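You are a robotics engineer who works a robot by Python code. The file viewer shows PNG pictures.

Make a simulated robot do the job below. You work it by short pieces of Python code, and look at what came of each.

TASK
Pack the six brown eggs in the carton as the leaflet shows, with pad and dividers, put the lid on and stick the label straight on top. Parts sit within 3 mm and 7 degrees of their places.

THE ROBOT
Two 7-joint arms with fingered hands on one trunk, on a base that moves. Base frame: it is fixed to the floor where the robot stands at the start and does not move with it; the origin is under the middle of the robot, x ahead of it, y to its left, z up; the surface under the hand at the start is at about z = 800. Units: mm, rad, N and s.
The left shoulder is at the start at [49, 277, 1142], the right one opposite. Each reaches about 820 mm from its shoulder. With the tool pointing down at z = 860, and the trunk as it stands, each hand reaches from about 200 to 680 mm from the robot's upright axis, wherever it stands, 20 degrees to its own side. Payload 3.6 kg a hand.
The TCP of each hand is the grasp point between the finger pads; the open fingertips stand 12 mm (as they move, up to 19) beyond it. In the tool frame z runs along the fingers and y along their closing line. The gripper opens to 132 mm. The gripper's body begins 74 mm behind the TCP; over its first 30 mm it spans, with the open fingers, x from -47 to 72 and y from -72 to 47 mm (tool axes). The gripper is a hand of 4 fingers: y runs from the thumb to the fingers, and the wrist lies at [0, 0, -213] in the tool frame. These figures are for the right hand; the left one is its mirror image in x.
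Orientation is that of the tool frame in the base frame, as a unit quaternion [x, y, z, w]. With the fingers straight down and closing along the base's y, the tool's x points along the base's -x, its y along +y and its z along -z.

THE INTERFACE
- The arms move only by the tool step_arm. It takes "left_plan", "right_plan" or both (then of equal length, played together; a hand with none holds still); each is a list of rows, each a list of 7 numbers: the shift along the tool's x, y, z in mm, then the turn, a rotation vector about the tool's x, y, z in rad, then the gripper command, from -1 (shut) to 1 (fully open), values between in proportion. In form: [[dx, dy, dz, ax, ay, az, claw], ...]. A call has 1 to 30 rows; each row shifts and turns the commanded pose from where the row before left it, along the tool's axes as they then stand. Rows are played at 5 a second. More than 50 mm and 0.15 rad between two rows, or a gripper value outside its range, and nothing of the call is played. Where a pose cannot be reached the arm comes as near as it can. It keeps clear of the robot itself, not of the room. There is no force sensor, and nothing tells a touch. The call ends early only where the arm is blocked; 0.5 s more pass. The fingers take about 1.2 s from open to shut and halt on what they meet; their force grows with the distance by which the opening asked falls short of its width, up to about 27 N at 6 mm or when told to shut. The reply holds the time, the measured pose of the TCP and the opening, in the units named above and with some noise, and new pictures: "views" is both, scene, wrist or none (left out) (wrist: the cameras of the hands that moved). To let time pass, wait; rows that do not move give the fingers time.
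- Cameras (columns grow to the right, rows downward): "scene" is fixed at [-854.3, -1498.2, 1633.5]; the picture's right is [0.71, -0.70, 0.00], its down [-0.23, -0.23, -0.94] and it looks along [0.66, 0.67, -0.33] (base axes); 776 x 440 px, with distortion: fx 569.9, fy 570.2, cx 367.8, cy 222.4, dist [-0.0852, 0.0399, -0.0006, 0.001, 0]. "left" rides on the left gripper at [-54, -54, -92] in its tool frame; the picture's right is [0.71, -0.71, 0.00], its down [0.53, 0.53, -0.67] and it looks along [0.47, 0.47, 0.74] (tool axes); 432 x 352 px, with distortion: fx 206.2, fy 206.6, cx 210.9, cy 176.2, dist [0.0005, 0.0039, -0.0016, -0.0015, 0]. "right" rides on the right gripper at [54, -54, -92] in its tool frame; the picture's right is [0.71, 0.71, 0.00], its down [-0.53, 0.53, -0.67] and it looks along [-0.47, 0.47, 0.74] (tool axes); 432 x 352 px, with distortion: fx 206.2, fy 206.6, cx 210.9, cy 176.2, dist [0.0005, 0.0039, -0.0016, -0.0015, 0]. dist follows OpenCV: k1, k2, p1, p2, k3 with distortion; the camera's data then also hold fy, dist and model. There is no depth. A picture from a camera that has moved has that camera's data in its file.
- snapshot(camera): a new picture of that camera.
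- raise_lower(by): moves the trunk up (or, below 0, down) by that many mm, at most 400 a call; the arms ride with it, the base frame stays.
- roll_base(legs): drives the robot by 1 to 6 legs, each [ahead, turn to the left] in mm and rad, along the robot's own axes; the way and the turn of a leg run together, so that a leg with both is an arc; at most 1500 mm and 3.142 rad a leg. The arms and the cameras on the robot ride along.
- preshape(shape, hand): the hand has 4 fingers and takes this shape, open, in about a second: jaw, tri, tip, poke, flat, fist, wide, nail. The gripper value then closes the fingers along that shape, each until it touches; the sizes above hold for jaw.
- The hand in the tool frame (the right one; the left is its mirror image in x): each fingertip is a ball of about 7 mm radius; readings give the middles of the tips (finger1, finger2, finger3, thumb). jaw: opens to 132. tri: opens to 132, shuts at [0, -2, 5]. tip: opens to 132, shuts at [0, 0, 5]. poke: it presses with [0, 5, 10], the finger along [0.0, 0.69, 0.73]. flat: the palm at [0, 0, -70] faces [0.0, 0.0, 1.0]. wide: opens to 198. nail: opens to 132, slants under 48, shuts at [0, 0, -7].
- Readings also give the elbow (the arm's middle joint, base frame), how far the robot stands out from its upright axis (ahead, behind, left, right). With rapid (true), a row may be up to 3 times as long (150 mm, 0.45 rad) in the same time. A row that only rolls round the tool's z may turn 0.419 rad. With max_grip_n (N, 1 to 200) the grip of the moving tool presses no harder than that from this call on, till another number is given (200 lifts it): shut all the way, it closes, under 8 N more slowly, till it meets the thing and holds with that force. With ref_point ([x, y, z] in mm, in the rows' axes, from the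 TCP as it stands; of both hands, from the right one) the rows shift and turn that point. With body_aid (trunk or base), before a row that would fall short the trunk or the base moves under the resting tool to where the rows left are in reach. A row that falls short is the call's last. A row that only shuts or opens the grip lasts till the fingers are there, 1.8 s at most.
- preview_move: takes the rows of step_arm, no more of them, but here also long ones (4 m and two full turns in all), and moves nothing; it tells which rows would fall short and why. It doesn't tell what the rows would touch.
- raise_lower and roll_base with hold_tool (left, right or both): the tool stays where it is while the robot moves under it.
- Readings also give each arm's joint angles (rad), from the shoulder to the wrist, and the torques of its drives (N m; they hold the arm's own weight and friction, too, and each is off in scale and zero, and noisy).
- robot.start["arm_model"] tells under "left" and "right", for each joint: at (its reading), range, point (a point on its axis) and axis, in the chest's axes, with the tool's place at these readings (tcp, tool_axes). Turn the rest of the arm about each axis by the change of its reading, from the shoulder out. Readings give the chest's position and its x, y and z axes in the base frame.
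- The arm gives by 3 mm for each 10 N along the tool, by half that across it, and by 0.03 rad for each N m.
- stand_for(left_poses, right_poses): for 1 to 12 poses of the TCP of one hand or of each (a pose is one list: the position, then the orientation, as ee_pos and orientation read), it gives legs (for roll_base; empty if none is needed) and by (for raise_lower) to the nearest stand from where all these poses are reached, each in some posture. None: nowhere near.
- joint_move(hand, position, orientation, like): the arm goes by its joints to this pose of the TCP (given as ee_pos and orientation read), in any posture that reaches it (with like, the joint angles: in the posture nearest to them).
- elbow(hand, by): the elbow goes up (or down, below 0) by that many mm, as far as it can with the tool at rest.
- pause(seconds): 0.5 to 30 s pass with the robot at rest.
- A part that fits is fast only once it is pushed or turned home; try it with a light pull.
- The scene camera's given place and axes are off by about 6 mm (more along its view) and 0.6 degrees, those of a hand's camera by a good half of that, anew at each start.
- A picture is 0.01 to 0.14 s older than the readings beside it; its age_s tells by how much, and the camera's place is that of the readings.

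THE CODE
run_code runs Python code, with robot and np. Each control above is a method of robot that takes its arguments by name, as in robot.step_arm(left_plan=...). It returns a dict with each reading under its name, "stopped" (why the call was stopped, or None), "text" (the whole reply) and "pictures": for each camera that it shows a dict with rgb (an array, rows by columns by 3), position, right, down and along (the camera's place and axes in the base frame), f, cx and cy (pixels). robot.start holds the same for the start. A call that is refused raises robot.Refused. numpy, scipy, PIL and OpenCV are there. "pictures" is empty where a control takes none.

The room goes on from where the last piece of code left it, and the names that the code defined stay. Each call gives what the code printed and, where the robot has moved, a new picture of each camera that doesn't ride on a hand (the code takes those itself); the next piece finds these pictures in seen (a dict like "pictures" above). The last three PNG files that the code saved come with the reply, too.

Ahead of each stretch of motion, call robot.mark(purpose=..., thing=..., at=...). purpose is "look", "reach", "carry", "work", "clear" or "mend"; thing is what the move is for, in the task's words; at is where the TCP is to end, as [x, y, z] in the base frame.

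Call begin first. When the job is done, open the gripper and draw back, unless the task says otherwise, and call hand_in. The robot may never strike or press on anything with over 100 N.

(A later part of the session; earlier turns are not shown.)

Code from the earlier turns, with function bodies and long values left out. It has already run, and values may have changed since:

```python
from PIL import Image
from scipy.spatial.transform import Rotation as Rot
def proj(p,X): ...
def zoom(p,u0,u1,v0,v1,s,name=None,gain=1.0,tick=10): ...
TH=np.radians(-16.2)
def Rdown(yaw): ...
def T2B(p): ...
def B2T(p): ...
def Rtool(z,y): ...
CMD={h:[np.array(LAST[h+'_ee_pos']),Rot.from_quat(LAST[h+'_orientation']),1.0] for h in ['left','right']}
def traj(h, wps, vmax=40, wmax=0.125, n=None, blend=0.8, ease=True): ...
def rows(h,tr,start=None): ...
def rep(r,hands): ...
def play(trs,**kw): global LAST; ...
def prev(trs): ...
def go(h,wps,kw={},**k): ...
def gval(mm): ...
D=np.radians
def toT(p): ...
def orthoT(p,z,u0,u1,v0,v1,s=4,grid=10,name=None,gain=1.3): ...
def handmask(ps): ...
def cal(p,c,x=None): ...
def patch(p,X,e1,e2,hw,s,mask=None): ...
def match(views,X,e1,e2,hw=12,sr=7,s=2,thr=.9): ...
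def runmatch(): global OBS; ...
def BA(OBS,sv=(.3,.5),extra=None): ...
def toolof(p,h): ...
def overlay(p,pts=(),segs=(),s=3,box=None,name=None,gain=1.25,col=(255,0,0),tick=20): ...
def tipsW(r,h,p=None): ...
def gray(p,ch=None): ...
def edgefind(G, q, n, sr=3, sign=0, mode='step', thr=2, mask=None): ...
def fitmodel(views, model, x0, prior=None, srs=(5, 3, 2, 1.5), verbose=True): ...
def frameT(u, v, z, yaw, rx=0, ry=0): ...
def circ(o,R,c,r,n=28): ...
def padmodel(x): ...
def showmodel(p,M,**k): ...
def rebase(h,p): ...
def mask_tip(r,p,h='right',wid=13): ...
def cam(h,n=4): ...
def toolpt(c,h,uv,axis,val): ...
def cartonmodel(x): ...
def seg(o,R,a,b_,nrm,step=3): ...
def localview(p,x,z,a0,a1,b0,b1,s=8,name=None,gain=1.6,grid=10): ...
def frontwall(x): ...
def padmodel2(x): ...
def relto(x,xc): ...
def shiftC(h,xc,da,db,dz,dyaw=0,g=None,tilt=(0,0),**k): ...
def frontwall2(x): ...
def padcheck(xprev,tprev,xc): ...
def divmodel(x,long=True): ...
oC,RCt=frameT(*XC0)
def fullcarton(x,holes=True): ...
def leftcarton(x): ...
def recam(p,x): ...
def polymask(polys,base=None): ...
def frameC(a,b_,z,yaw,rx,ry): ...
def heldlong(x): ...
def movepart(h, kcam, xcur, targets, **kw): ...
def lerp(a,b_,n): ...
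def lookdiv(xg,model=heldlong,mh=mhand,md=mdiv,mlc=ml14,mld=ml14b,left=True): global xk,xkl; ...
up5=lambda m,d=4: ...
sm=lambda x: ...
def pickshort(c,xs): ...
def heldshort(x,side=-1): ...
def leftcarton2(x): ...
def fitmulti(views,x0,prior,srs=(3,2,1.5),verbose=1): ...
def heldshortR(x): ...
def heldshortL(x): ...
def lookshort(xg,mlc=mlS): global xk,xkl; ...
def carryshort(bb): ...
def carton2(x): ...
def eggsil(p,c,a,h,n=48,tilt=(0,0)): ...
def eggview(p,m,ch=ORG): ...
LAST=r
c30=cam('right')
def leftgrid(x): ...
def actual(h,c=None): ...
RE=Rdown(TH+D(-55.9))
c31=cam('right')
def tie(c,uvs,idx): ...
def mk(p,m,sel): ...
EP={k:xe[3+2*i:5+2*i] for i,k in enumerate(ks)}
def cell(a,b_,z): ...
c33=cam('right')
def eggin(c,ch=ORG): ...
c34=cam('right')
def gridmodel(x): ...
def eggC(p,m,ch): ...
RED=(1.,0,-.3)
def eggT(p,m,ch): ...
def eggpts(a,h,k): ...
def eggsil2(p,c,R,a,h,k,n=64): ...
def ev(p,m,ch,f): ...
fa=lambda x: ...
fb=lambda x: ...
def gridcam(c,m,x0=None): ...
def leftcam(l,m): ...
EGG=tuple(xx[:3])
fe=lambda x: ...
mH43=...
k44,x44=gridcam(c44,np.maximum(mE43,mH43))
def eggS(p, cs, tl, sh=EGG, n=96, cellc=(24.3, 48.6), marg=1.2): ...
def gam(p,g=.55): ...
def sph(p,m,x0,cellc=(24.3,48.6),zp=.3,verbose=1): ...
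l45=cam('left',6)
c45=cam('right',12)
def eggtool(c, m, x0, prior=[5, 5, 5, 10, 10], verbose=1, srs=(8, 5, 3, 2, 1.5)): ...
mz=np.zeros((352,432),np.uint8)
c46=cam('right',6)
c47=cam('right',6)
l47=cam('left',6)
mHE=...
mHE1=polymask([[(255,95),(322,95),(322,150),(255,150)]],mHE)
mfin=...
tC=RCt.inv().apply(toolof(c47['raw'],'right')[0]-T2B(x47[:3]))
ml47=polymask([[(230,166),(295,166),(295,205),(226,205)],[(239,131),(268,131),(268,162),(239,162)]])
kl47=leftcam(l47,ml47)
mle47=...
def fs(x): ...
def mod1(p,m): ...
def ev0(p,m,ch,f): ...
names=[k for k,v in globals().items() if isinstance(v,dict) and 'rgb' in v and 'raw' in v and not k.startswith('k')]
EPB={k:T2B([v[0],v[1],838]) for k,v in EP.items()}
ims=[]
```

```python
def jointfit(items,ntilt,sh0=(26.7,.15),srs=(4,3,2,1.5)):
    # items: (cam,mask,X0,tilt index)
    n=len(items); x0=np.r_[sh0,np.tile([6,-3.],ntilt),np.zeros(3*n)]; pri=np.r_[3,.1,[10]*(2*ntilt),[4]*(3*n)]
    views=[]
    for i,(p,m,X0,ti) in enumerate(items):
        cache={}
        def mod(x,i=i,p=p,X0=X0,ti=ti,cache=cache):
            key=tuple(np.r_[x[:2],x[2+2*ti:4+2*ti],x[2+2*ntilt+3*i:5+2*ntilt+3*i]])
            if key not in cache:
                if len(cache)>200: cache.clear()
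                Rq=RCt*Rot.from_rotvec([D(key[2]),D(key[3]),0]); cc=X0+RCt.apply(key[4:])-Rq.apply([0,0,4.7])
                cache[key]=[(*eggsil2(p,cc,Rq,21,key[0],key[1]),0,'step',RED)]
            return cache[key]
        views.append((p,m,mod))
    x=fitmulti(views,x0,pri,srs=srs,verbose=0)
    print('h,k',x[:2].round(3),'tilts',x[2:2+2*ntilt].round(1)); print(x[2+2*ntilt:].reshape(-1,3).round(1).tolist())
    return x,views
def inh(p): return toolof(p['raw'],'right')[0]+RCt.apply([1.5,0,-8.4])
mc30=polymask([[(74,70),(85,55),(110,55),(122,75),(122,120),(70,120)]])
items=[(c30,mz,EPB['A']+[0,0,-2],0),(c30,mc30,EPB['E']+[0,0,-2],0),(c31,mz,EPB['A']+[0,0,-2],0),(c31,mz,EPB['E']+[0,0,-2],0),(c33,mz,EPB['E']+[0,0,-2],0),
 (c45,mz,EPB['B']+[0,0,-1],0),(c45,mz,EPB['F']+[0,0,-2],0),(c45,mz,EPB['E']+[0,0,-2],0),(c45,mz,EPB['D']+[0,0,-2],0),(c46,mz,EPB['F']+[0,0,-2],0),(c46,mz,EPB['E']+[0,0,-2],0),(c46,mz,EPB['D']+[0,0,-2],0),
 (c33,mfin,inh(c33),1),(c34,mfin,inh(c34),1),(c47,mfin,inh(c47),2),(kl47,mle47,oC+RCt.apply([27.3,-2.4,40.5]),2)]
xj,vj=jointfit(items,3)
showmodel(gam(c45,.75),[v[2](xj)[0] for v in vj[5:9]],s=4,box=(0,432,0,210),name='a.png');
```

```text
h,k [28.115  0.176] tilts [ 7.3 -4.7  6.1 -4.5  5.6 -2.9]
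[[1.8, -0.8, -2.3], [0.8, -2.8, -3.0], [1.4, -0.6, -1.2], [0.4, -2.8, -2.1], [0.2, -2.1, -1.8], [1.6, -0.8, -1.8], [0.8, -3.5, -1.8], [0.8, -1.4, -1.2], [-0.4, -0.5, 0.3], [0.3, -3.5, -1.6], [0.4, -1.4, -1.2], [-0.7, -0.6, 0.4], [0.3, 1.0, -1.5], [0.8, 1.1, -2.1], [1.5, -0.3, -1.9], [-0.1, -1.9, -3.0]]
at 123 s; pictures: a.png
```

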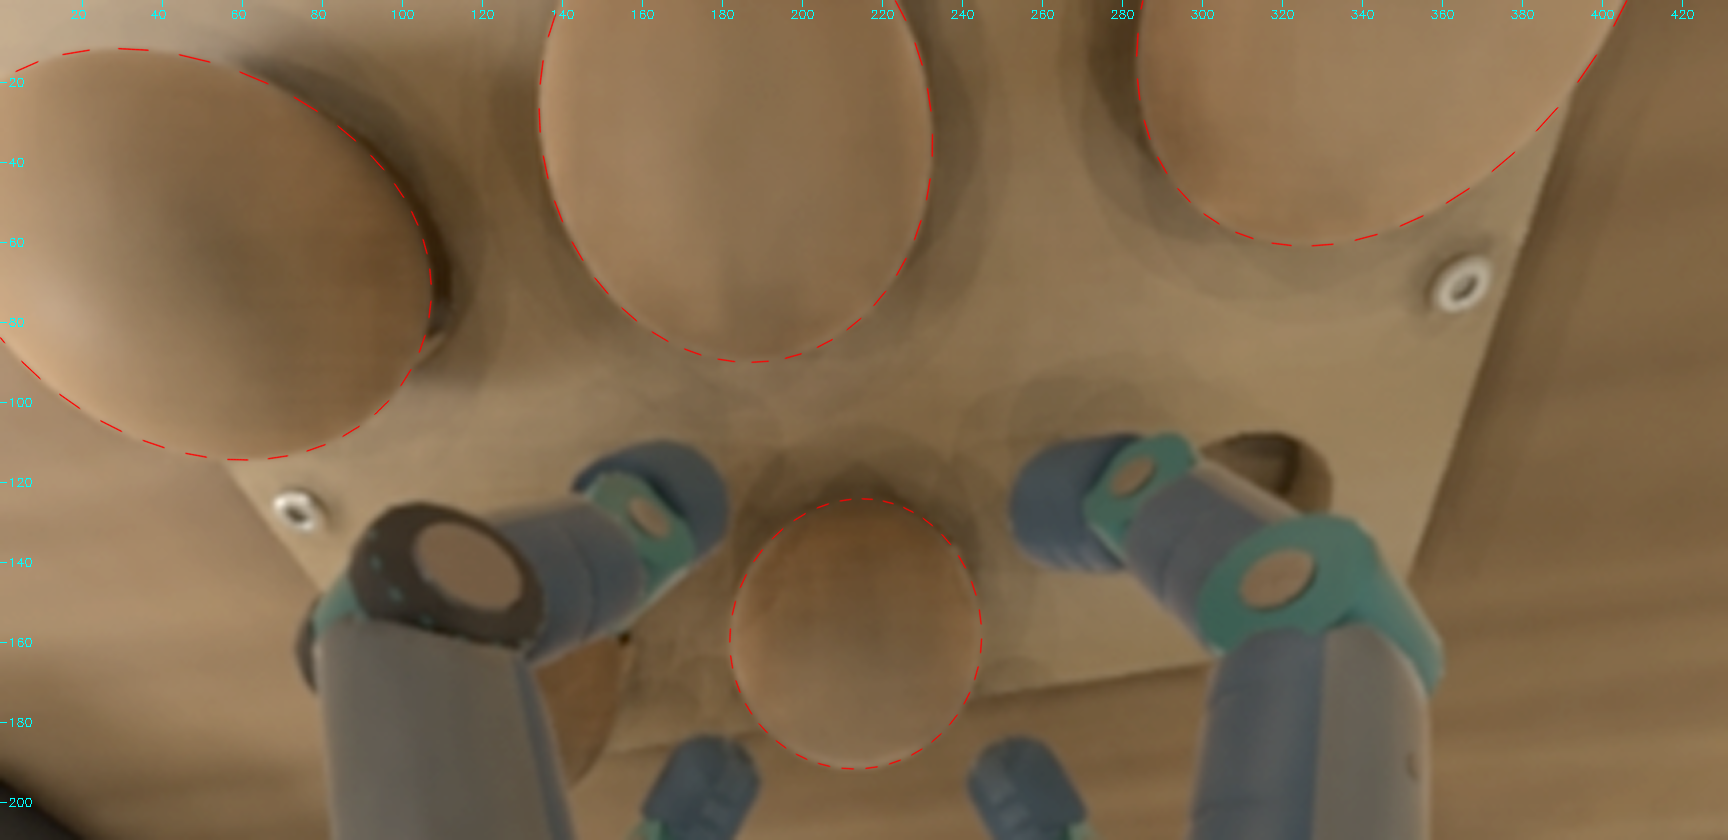

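```python
EGG2=(21*.975,28.1*.975,.176)
def eggmove(cur,tl,tgt,frac=1.0):
    # cur/tgt: egg sphere centre in carton axes; tl: its lean; returns the commanded pose that stands it upright at tgt
    Q=RCt*Rot.from_rotvec([-D(tl[0])*frac,-D(tl[1])*frac,0])*RCt.inv()
    off=RCt.apply(np.array(cur)-tC)      # egg relative to the TCP
    d=RCt.apply(np.array(tgt)-np.array(cur))
    return CMD['right'][0]+d+off-Q.apply(off),Q*CMD['right'][1]
cur=np.array([26.0,-2.5,41.6])
p1,R1_=eggmove(cur,(6,-3.3),[24.3,0,27]); p2,R2_=eggmove(cur,(6,-3.3),[24.3,0,11.5])
tr=traj('right',[(p1,R1_,None),(p2,R2_,None)],vmax=9,wmax=.06)
prev({'right':tr}); print([j['range'] for j in robot.start['arm_model']['right']['joints']] if 'joints' in robot.start['arm_model']['right'] else robot.start['arm_model']['right'])
```

```text
6 every row is in reach
right fingertips at the last pose, as now bent (base frame): [[749.0, 152.0, 840.0], [780.0, 135.0, 838.0], [764.0, 104.0, 842.0], [733.0, 120.0, 843.0]]
{'at': [1.38282, 0.96883, -0.75677, 1.51355, 1.55858, -2.01097, -0.7463], 'range': [[-1.15192, 2.96706], [-0.40143, 2.56563], [-2.56563, 2.56563], [0.03491, 2.51327], [-2.86234, 2.86234], [-2.00713, 2.00713], [-3.00197, 3.00197]], 'point': [[18.8, -214.6, 1.5], [38.5, -277.8, 17.1], [110.7, -337.3, 21.2], [295.1, -455.6, 43.9], [371.6, -414.0, 85.9], [488.5, -283.9, 173.9], [490.7, -283.9, 118.9]], 'axis': [[-0.0003, -0.9553, 0.2955], [-0.1859, -0.2903, -0.9387], [0.7707, -0.6356, 0.044], [-0.3155, -0.3208, 0.8931], [0.5967, 0.6647, 0.4496], [0.7339, -0.6786, 0.0292], [0.0394, -0.0004, -0.9992]], 'slides': [False, False, False, False, False, False, False], 'tcp': [496.9, -284.0, -38.8], 'tool_axes': [[-0.9992, -0.0005, -0.0394], [-0.0005, 1.0, -0.0004], [0.0394, -0.0004, -0.9992]]}
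at 123 s; pictures: scene
```

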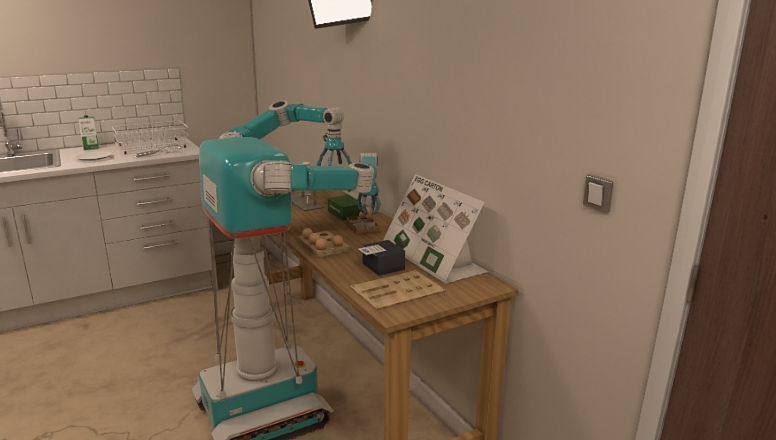

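```python
play({'right':tr})
c48=cam('right',8); l48=cam('left',8)
zoom(c48,0,432,0,352,2,'a.png',1.3,20); zoom(l48,190,300,100,200,8,'b.png',1.4,10);
```

```text
right t 124.5 T [691.4 334.3 846.6] err [ 1.6 -1.   0.9] rot [ 0.2  0.1 -0.1] gap 37.8 q [1.45, 0.185, -1.232, 0.871, 1.405, -1.607, 0.365] elbow [ 518.  136. 1085.]
at 124 s; pictures: scene, a.png, b.png
```

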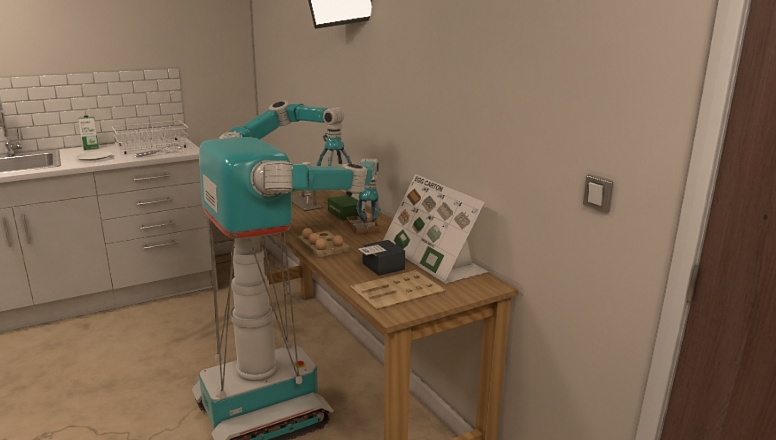

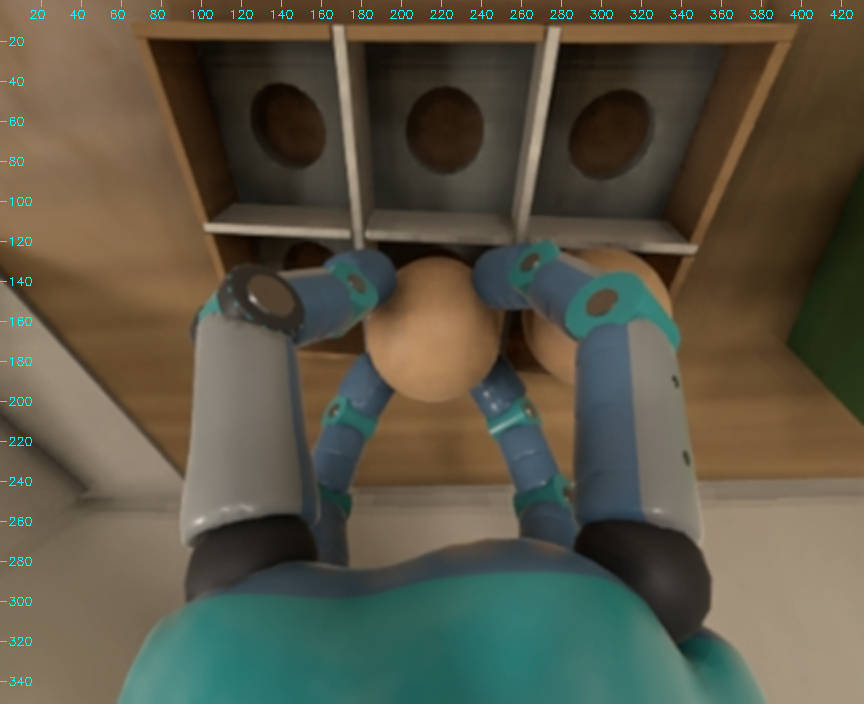

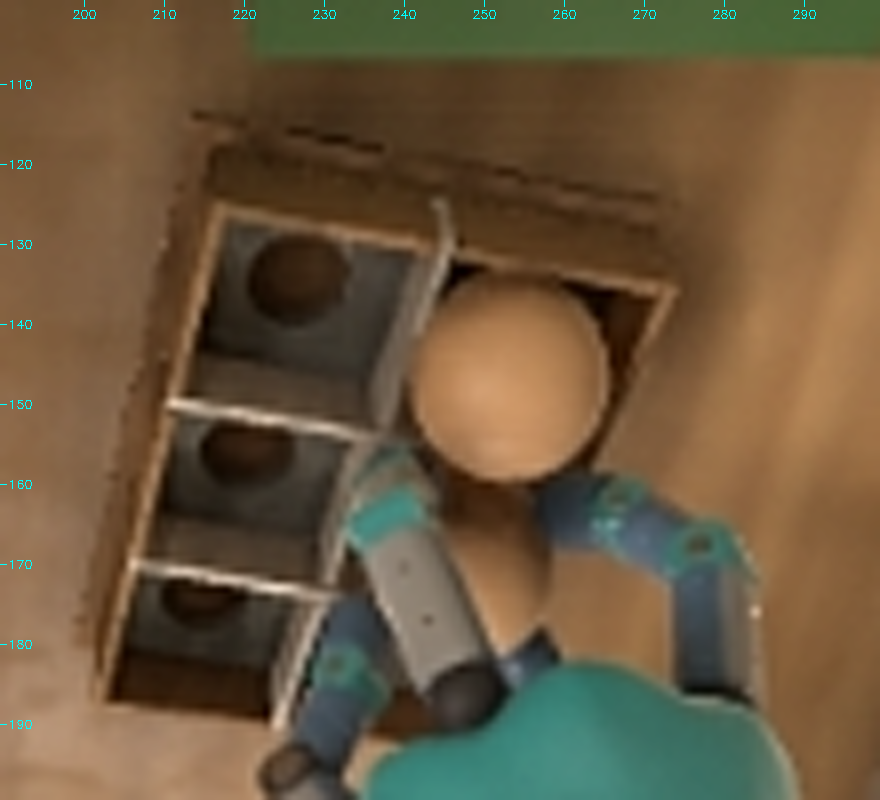

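```python
mHE2=polymask([[(255,118),(338,118),(338,200),(255,200)]],mHE)
def f2(x):
    R=Rot.from_rotvec([D(x[3]),D(x[4]),0]); return (x[:3]-R.apply([0,0,4.6]),x[3:5],EGG2)
def heldegg(c,m,x0,mf=mfin):
    k_,x_=gridcam(c,m); t_,R_=toolof(c['raw'],'right'); o_,Rc_=frameT(*x_[:6]); tC=Rc_.inv().apply(t_-o_)
    v=ev(k_,mf,RED,f2); xe=fitmulti([v],np.r_[x0,0,0],[5,5,5,10,10],srs=(6,4,3,2,1.5))
    print('TCP',tC.round(1),'egg rel. TCP in tool',R_.inv().apply(Rc_.apply(xe[:3]-tC)).round(1))
    return k_,x_,tC,xe,v
k48,x48,tC,xe,v=heldegg(c48,mHE2,[24.3,0,11.5])
showmodel(gam(k48,.75),v[2](xe),s=8,box=(160,275,105,210),name='a.png')
_=heldegg(c47,mHE1,[26,-2.5,41.6])
d=np.abs(l48['rgb'].astype(float)-l47['rgb']); 
Image.fromarray(np.hstack([zoom(gam(l47),235,272,128,166,16,None,1.1,10),zoom(gam(l48),235,272,128,166,16,None,1.1,10)])).save('b.png')
```

```text
fit [666.64 336.75 828.13 -10.87  -0.13   0.29] med 0.15 154
fit [23.91  0.24 13.57  0.92 -2.88] sd [0.31 0.07 0.32 1.35 1.22] [(45, -0.0)]
TCP [24.5  1.3 20.1] egg rel. TCP in tool [-0.1 -0.5  6.6]
fit [667.07 336.53 827.54 -10.83  -0.1    0.25] med 0.13 171
fit [25.33 -2.34 42.    6.5  -4.68] sd [0.34 0.06 0.32 1.09 1.22] [(43, -0.0)]
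TCP [24.9 -2.  49.2] egg rel. TCP in tool [-0.6  0.   7.2]
at 124 s; pictures: a.png, b.png
```

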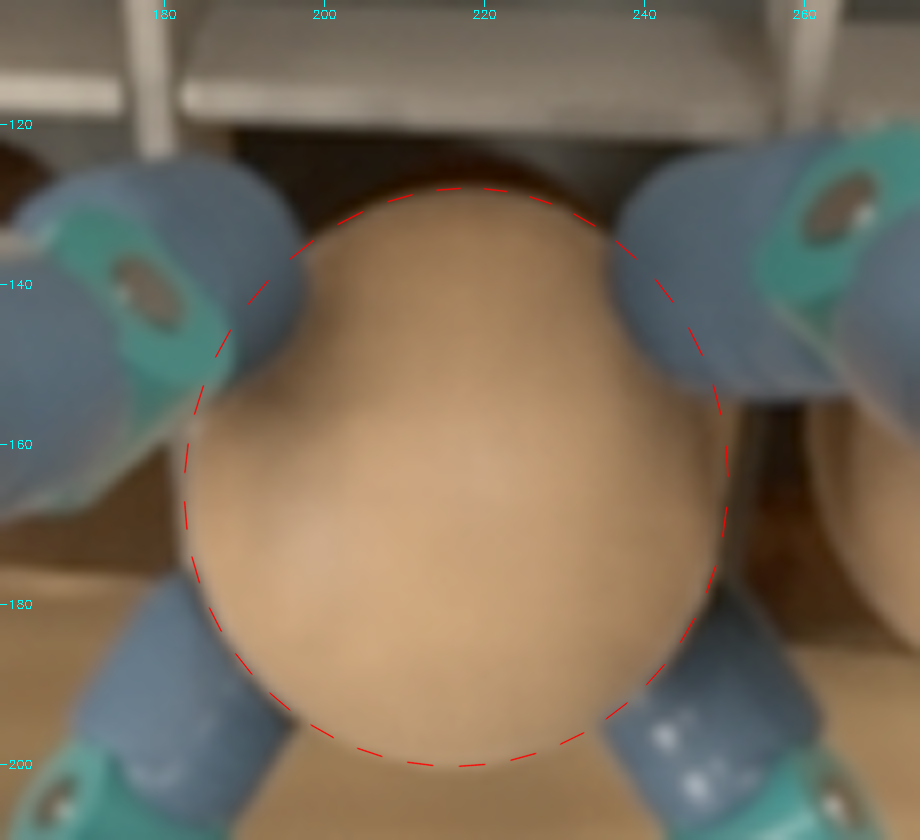

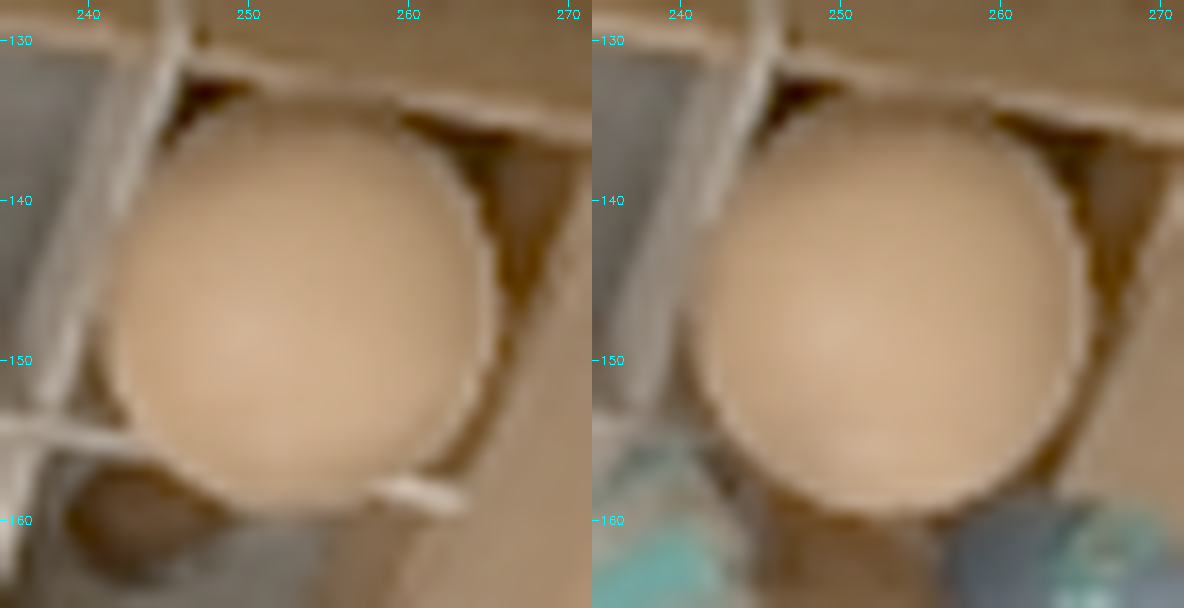

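```python
tC=np.array([24.5,1.3,20.1])
p1,R1_=eggmove([24.0,0.2,13.3],(0.5,-1.3),[24.3,0,8.1])
go('right',[(p1,R1_,None)],n=2,kw=dict(max_grip_n=1.5))
c49=cam('right',8)
k49,x49,tC,xe,v=heldegg(c49,mHE2,[24.3,0,8])
showmodel(gam(k49,.75),v[2](xe),s=8,box=(160,275,105,210),name='a.png'); print(LAST['right_fingertips'])
```

```text
right t 125.4 T [691.8 334.3 842.1] err [ 1.6 -0.8  1.7] rot [ 0.3 -0.5 -0.2] gap 37.1 q [1.45, 0.161, -1.232, 0.815, 1.41, -1.613, 0.335] elbow [ 514.  143. 1086.]
fit [666.42 336.57 827.94 -10.71  -0.36   0.17] med 0.2 146
fit [23.69  0.64  8.01  1.62 -0.44] sd [0.33 0.08 0.36 1.25 1.27] [(44, -0.0)]
TCP [24.2  2.  15.4] egg rel. TCP in tool [-0.4 -0.4  7.5]
[[25.2, 0.1, 5.3], [0.5, 25.0, 5.5], [-26.3, 0.5, 5.8], [0.2, -26.6, 4.4]]
at 125 s; pictures: scene, a.png
```

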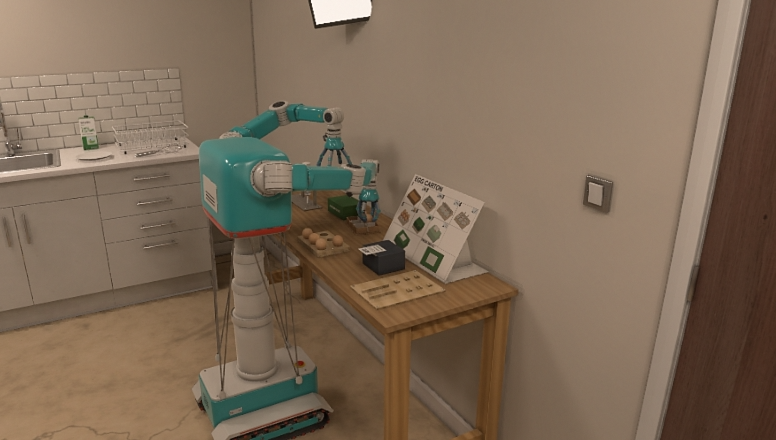

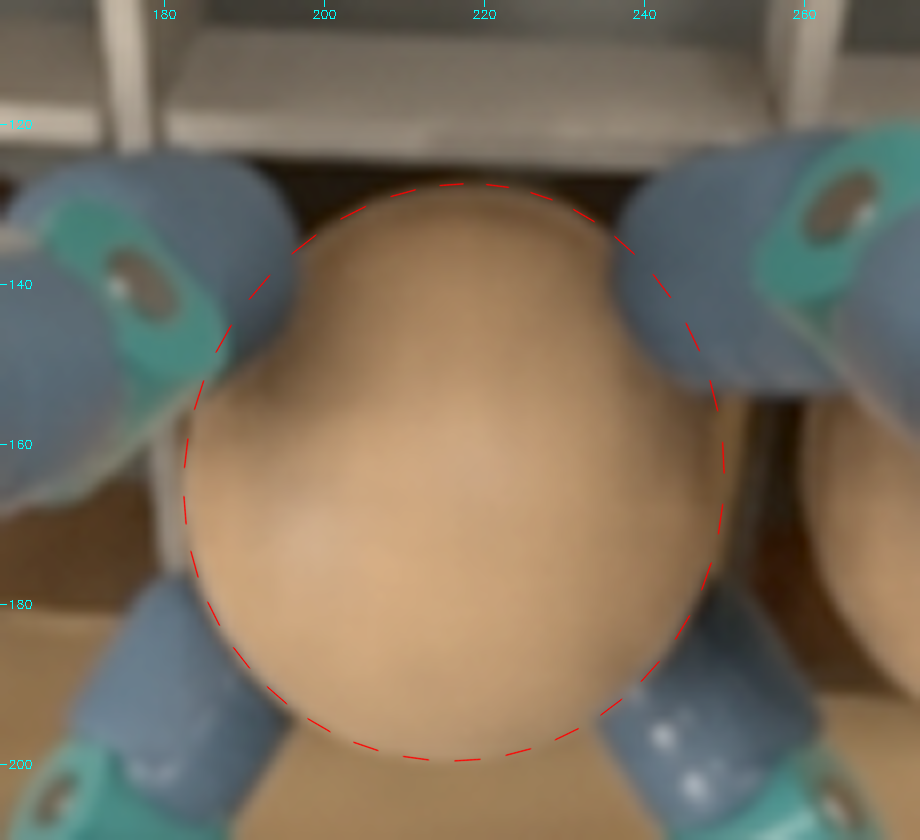

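```python
robot.mark(purpose='clear',thing='egg 2',at=[float(x) for x in cell(24.3,0,60)])
p_,R_,_=CMD['right']
play({'right':[(p_,R_,gval(g)) for g in (37.5,41,45)]},max_grip_n=1)
c50=cam('right',8)
mfin2=polymask([[(150,115),(185,115),(195,127),(195,141),(184,154),(150,160)],[(239,127),(248,117),(290,117),(290,158),(250,158),(239,144)]])
k50,x50,tC,xe,v=heldegg(c50,mHE2,[24,0,8],mfin2)
showmodel(gam(k50,.75),v[2](xe),s=8,box=(160,275,105,210),name='a.png'); print(LAST['right_fingertips'])
```

```text
right t 126.9 T [690.9 335.2 842.5] err [0.7 0.1 2.1] rot [ 0.2 -0.3 -0.2] gap 44.5 q [1.45, 0.161, -1.232, 0.815, 1.41, -1.613, 0.337] elbow [ 517.  140. 1087.]
fit [666.88 336.7  828.02 -10.59  -0.06   0.13] med 0.17 137
fit [22.81 -3.32  6.88 10.91 -2.76] sd [0.21 0.06 0.24 0.98 0.95] [(51, 0.0)]
TCP [23.3  1.3 15. ] egg rel. TCP in tool [-2.8 -2.5  8.6]
[[27.8, 0.0, 5.1], [0.6, 27.3, 4.1], [-29.8, 0.1, 6.2], [0.4, -30.7, 6.1]]
at 127 s; pictures: scene, a.png
```

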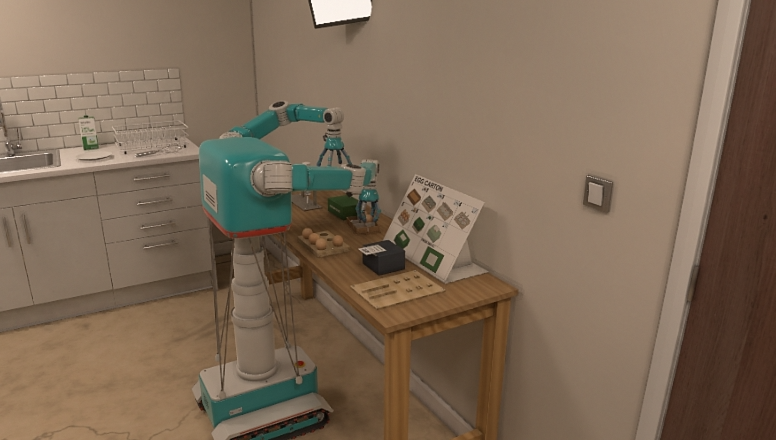

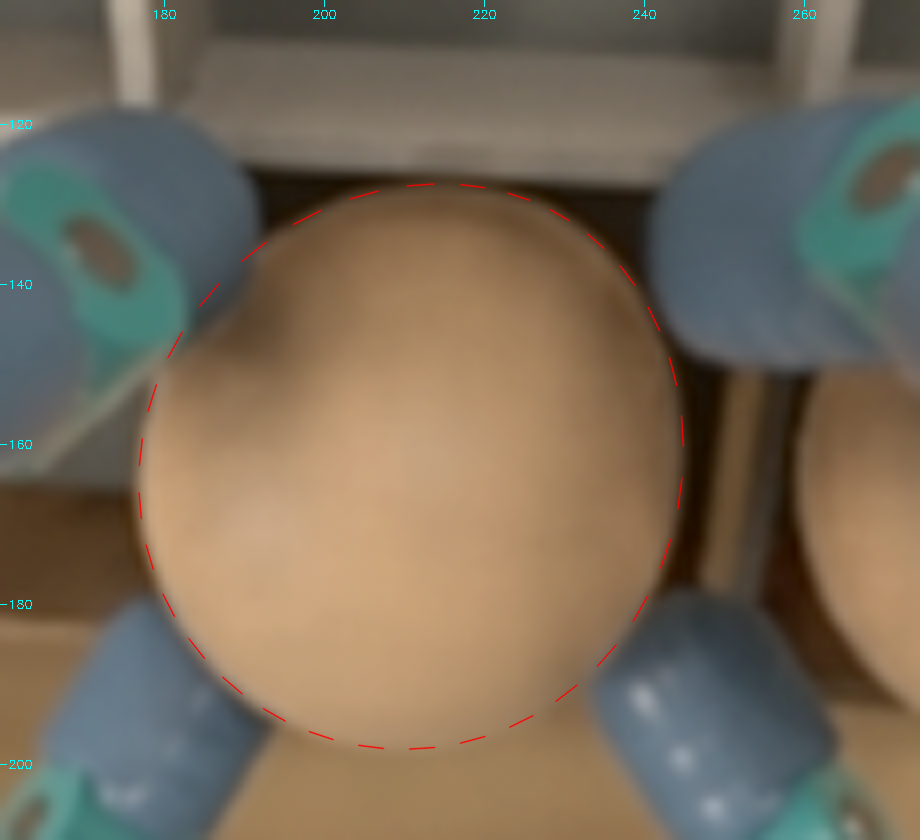

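```python
QT=RCt*Rot.from_rotvec([D(6.3),D(-4.3),0])*RCt.inv(); RET=QT*RE; axT=QT.apply([0,0,1.])
def eggS0(k): return T2B([EP[k][0],EP[k][1]-.4,838.3])
def fetch(k,n,g=58,lift=True):
    s=eggS0(k); p0=CMD['right'][0].copy()
    up=traj('right',[(p0+[0,0,18],None,None,9),(p0+[0,0,44],None,None,18)],ease=False)
    robot.mark(purpose='reach',thing='egg %d'%n,at=[float(x) for x in s+8.5*axT])
    mid=(p0+s)/2; mid[2]=900
    far=s+62*axT+(p0-s)*[1,1,0]*.12
    return go('right',[(p0+[0,0,16],None,None,9),(p0+[0,0,46],None,None,20),(far,RET,gval(g)),(s+48*axT,RET,gval(g),28),(s+22*axT,RET,gval(g),15)],vmax=45)
CMD['right'][0]=CMD['right'][0]+T2B([1.0,-0.3,1.3])
fetch('C',3)
c51=cam('right',8); l51=cam('left',8)
zoom(c51,0,432,0,352,2,'a.png',1.3,20); zoom(l51,190,300,100,200,8,'b.png',1.4,10);
```

```text
right t 130.5 T [463.8 159.1 858. ] err [ 1.5 -1.2 -2.1] rot [ 0.2  0.  -0.1] gap 55.1 q [0.84, 1.012, -0.93, 2.494, 1.185, -1.646, 0.944] elbow [ 406. -145. 1027.]
at 130 s; pictures: scene, a.png, b.png
```

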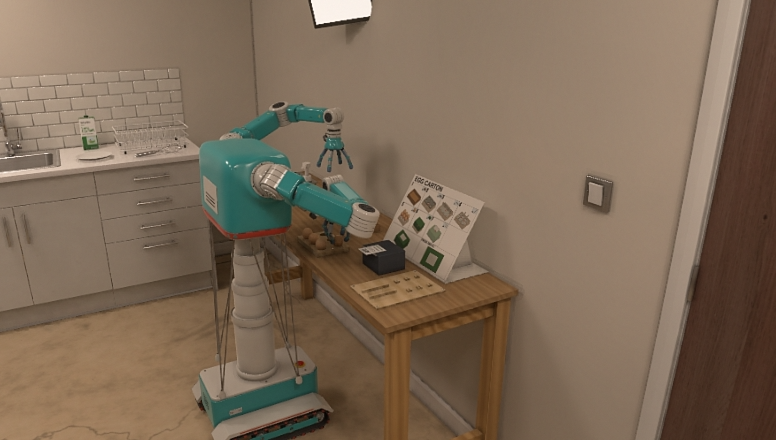

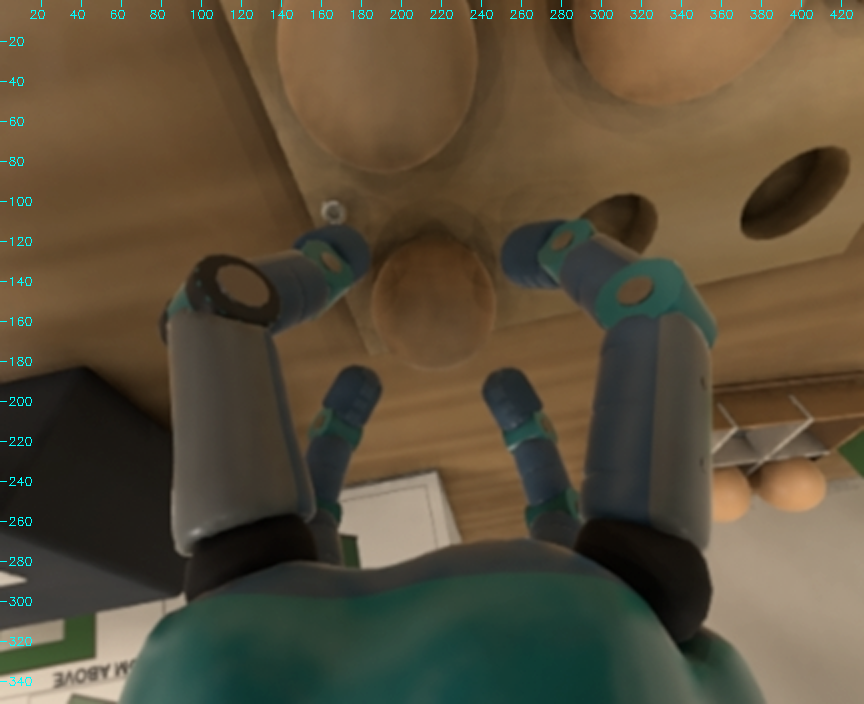

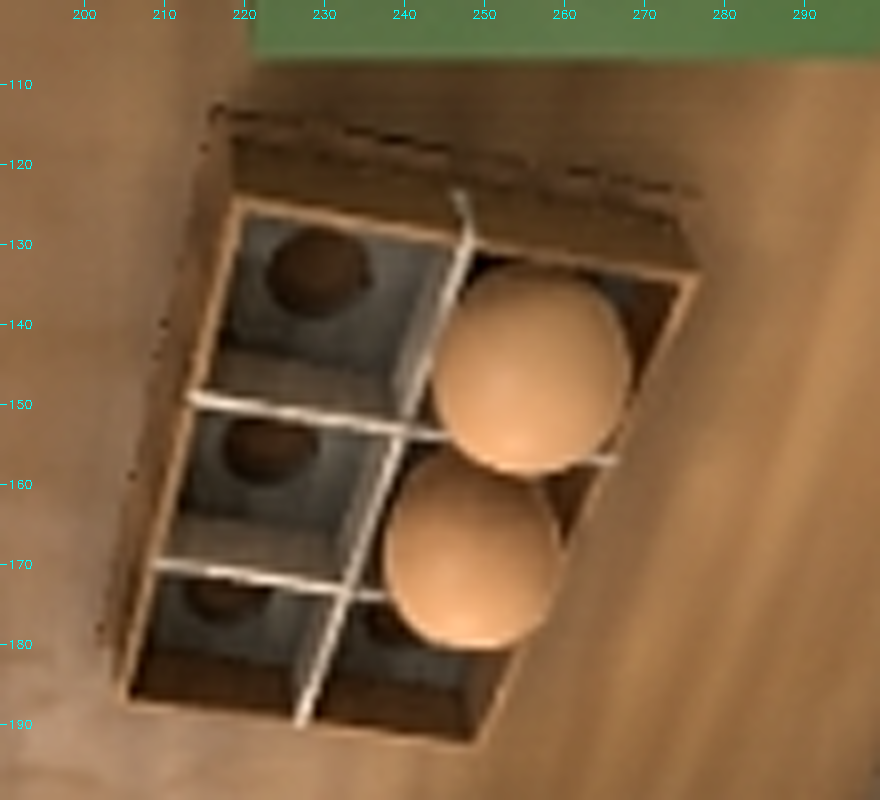

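```python
ml51=polymask([[(241,130),(270,130),(270,160),(262,183),(235,183),(235,156)]])
def leftx(l,m,x0):
    return fitmodel([(l,m)],leftgrid,np.r_[x0,0,.2],[5,5,5,2,.2,.2],srs=(3,2,1.5))
xl48=leftx(l47,ml47,[665.3,337,829,-10.9]); xl51=leftx(l51,ml51,[670.3,338,829,-10.9])
print('left tool',B2T(toolof(l47['raw'],'left')[0]).round(1),B2T(toolof(l51['raw'],'left')[0]).round(1))
kl51=recam(l51,xl51)
for x0,mm in (([20,49,7.5],mz),([23,-4,7.5],polymask([[(240,130),(272,130),(272,160.5),(240,160.5)]]))):
    Pm,_,_,vis=eggS(kl51,x0,(0,0),sh=EGG2); keep=RCt.inv().apply(Pm-oC)[:,2]>3
    def mod(x): 
        Pm,Tn,Nn,vis=eggS(kl51,x[:3],(0,0),sh=EGG2); return [(Pm[keep],Tn[keep],Nn[keep],-1,'step',RED)]
    fitmulti([(kl51,mm,mod)],np.array(x0,float),[3,3,.2],srs=(3,2,1.5))
Image.fromarray(np.hstack([zoom(gam(l48,.75),190,310,90,200,7,None,1.1,10),zoom(gam(l51,.75),190,310,90,200,7,None,1.1,10)])).save('b.png')
def eggtool2(c,m,x0,tl0=(0,0),ptl=10):
    t,R=toolof(c['raw'],'right')
    def mod(x):
        Rq=RCt*Rot.from_rotvec([D(x[3]),D(x[4]),0]); cc=t+R.apply(x[:3])-Rq.apply([0,0,4.6])
        return [(*eggsil2(c,cc,Rq,*EGG2),-1,'step',RED)]
    x=fitmulti([(c,m,mod)],np.r_[x0,tl0],[5,5,5,ptl,ptl],srs=(6,4,3,2,1.5)); print('T',B2T(t+R.apply(x[:3])).round(1)); return x,mod
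xe3,mod=eggtool2(c51,mz,[0,0,20],(6,-4))
showmodel(gam(c51,.75),mod(xe3),s=8,box=(160,275,100,205),name='a.png');
```

```text
fit [665.06 337.01 828.93 -11.04  -0.15   0.26] med 0.11 112
fit [670.02 339.14 828.95 -10.23  -0.15   0.24] med 0.08 134
left tool [ 619.8  506.3 1041.6] [ 619.6  506.3 1041.3]
fit [19.34 49.66  7.5 ] sd [0.15 0.19 0.2 ] [(55, -0.0)]
fit [23.47 -1.87  7.5 ] sd [0.15 0.24 0.2 ] [(56, 0.0)]
fit [-0.17 -0.41 19.88  4.62 -9.78] sd [0.14 0.15 0.27 1.1  1.74] [(38, -0.0)]
T [463.6 161.3 838.7]
at 130 s; pictures: b.png, a.png
```

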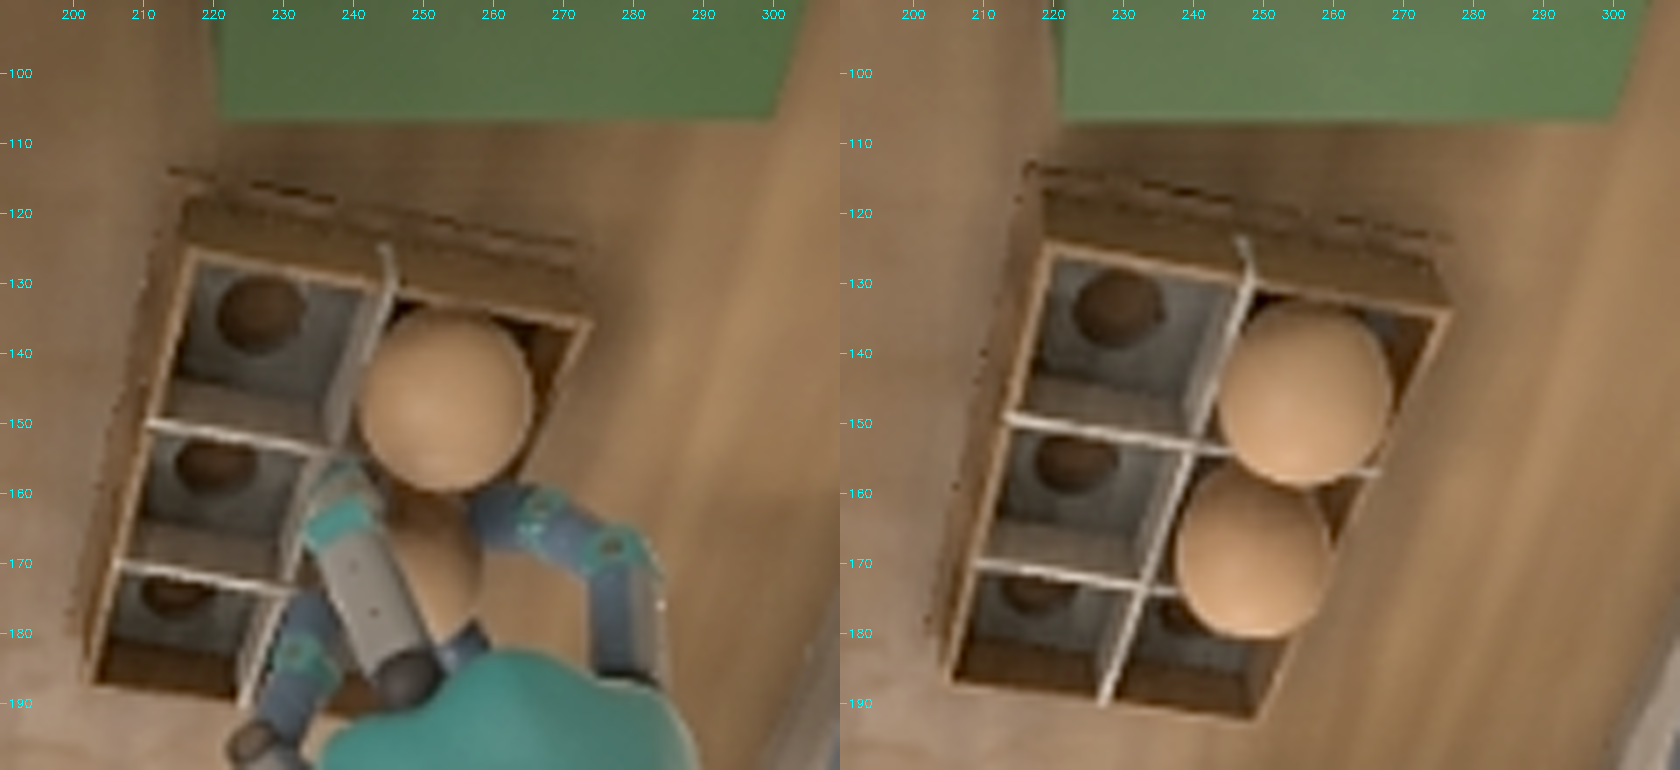

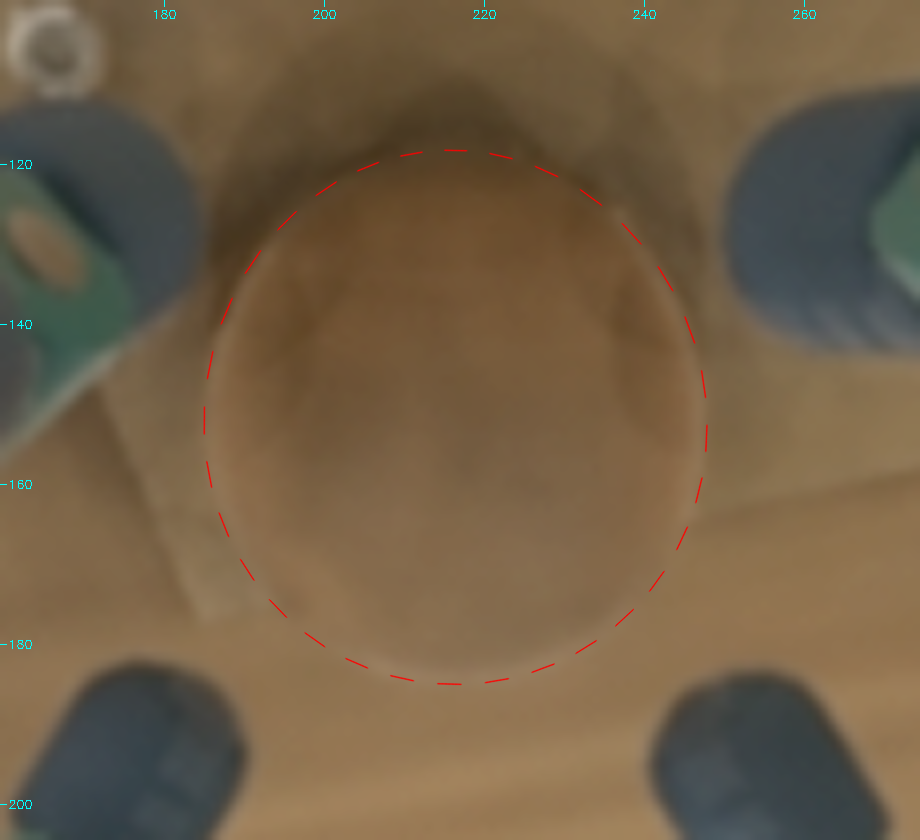

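```python
XCn=[666.7+4.96,336.6+2.13,827.9,-10.8+.8]
RE=Rdown(TH+D(-55.1))
def grab_carry(n,xe,a,b_,zs=34,zg=8.6,via=None):
    R=CMD['right'][1]; pg=CMD['right'][0]+R.apply([xe[0]+.2,xe[1]+.2,xe[2]-zg])
    go('right',[(pg,None,gval(51))],n=3); e0=B2T(np.array(LAST['right_ee_pos'])-CMD['right'][0])
    go('right',[(None,None,-1)],n=1,kw=dict(max_grip_n=3)); print(LAST['right_fingertips'])
    robot.mark(purpose='carry',thing='egg %d'%n,at=[float(x) for x in cell(a,b_,16.3)])
    p0=CMD['right'][0].copy(); pe=cell(a,b_,78); dirn=(pe-p0)*[1,1,0]; dirn/=np.linalg.norm(dirn)
    p1=p0+26*axT; p2=p0+25*dirn; p2[2]=905
    return go('right',[(p1,None,None,14),(p2,None,None,26),(pe-14*dirn,RE,None),(cell(a,b_,64),None,None,20),(cell(a,b_,zs),None,None,12)],vmax=42)
grab_carry(3,xe3,24.3,-48.6,zs=44)
c52=cam('right',8); l52=cam('left',8)
zoom(c52,0,432,0,352,2,'a.png',1.3,20); zoom(l52,190,300,100,210,8,'b.png',1.4,10);
```

```text
right t 131.6 T [462.8 161.9 846.4] err [-0.4  0.7 -2.5] rot [ 0.3 -0.1 -0.1] gap 50.2 q [0.82, 1.004, -0.953, 2.48, 1.145, -1.63, 0.932] elbow [ 404. -146. 1021.]
right t 132.8 T [462.9 161.8 846.4] err [-0.3  0.5 -2.5] rot [ 0.3 -0.1 -0.1] gap 35.7 q [0.82, 1.004, -0.953, 2.48, 1.145, -1.632, 0.934] elbow [ 404. -146. 1021.]
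[[25.8, 0.4, 6.8], [-0.7, 26.7, 4.9], [-24.7, 0.1, 5.6], [-0.5, -24.2, 5.4]]
right t 135.7 T [686.5 285.8 871.9] err [-0.6 -0.9  0. ] rot [ 0.2 -0.1 -0.1] gap 36.3 q [1.311, 0.424, -1.038, 1.278, 1.279, -1.669, 0.442] elbow [ 517.   50. 1062.]
at 136 s; pictures: scene, a.png, b.png
```

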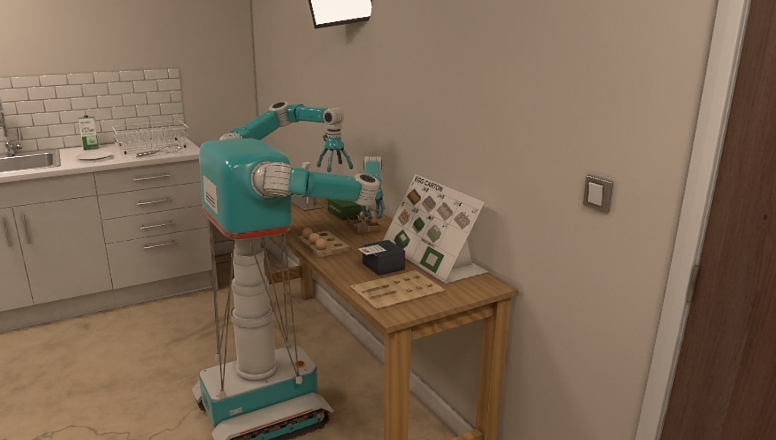

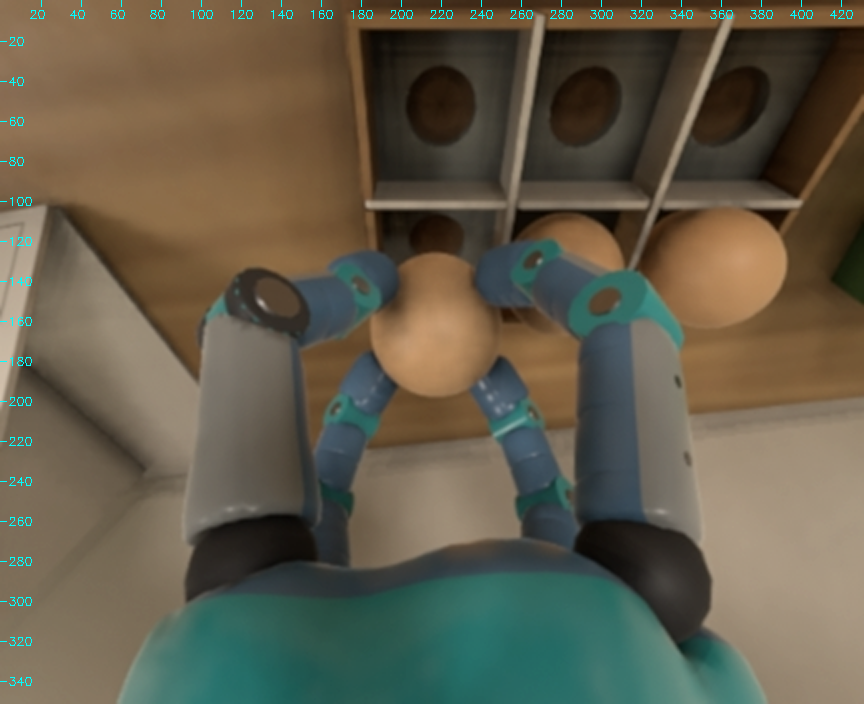

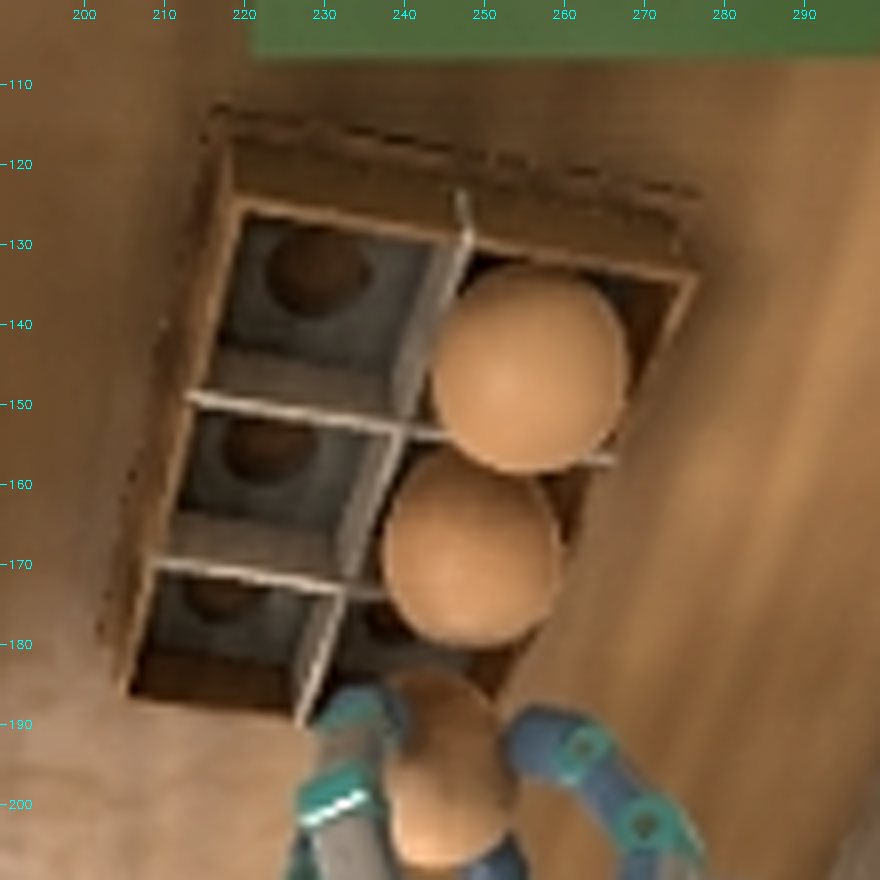

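```python
mHE3=polymask([[(255,104),(312,104),(314,150),(255,150)],[(320,103),(398,103),(398,168),(320,168)]],mHE)
k52,x52,tC,xe,v=heldegg(c52,mHE3,[24.3,-48.6,35])
im1=showmodel(gam(k52,.75),v[2](xe),s=7,box=(160,275,105,210))
def celleggv(p,m,x0,cellc):
    Pm,_,_,vis=eggS(p,x0[:3],x0[3:5],sh=EGG2,cellc=cellc,marg=2.2)
    def mod(x):
        Pm,Tn,Nn,_=eggS(p,x[:3],x[3:5],sh=EGG2); return [(Pm[vis],Tn[vis],Nn[vis],-1,'step',RED)]
    return (p,m,mod)
kl52=recam(l52,leftx(l52,polymask([[(226,182),(285,182),(285,215),(222,215)]],ml51),xl51[:4]))
x0=np.array([20,49,7.3,0,-10]); V1=[celleggv(k52,mHE,x0,(24.3,48.6)),celleggv(kl52,mz,x0,(24.3,48.6)),celleggv(k44,mH43,x0,(24.3,48.6))]
e1=fitmulti(V1,x0,[3,3,3,10,10],srs=(3,2,1.5))
mle2=polymask([[(240,130),(272,130),(272,160.5),(240,160.5)]])
x0=np.array([24,-3,7.5,8,0]); V2=[celleggv(k52,mHE,x0,(24.3,0)),celleggv(kl52,mle2,x0,(24.3,0)),celleggv(kl51,mle2,x0,(24.3,0))]
e2=fitmulti(V2,x0,[3,3,.5,10,10],srs=(3,2,1.5))
im2=showmodel(gam(k52,.6),V1[0][2](e1)+V2[0][2](e2),s=9,box=(245,405,90,175),gain=1.05,name='b.png'); Image.fromarray(im1).save('a.png')
```

```text
fit [672.16 338.46 827.82 -10.01   0.16   0.54] med 0.18 151
fit [ 24.39 -50.43  35.14  -1.18  -1.89] sd [0.34 0.05 0.32 0.89 1.07] [(43, 0.0)]
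TCP [ 23.7 -50.7  44.7] egg rel. TCP in tool [-0.2  0.7  9.6]
fit [670.02 339.27 829.25 -10.21  -0.12   0.27] med 0.09 105
fit [20.41 48.56  6.25 -0.22 -5.6 ] sd [0.06 0.05 0.06 0.75 0.74] [(55, -0.0), (75, 0.1), (59, 0.0)]
fit [24.14 -3.21  5.62  7.33 -0.84] sd [0.06 0.07 0.13 1.15 0.82] [(26, -0.0), (65, 0.0), (65, -0.0)]
at 136 s; pictures: b.png, a.png
```

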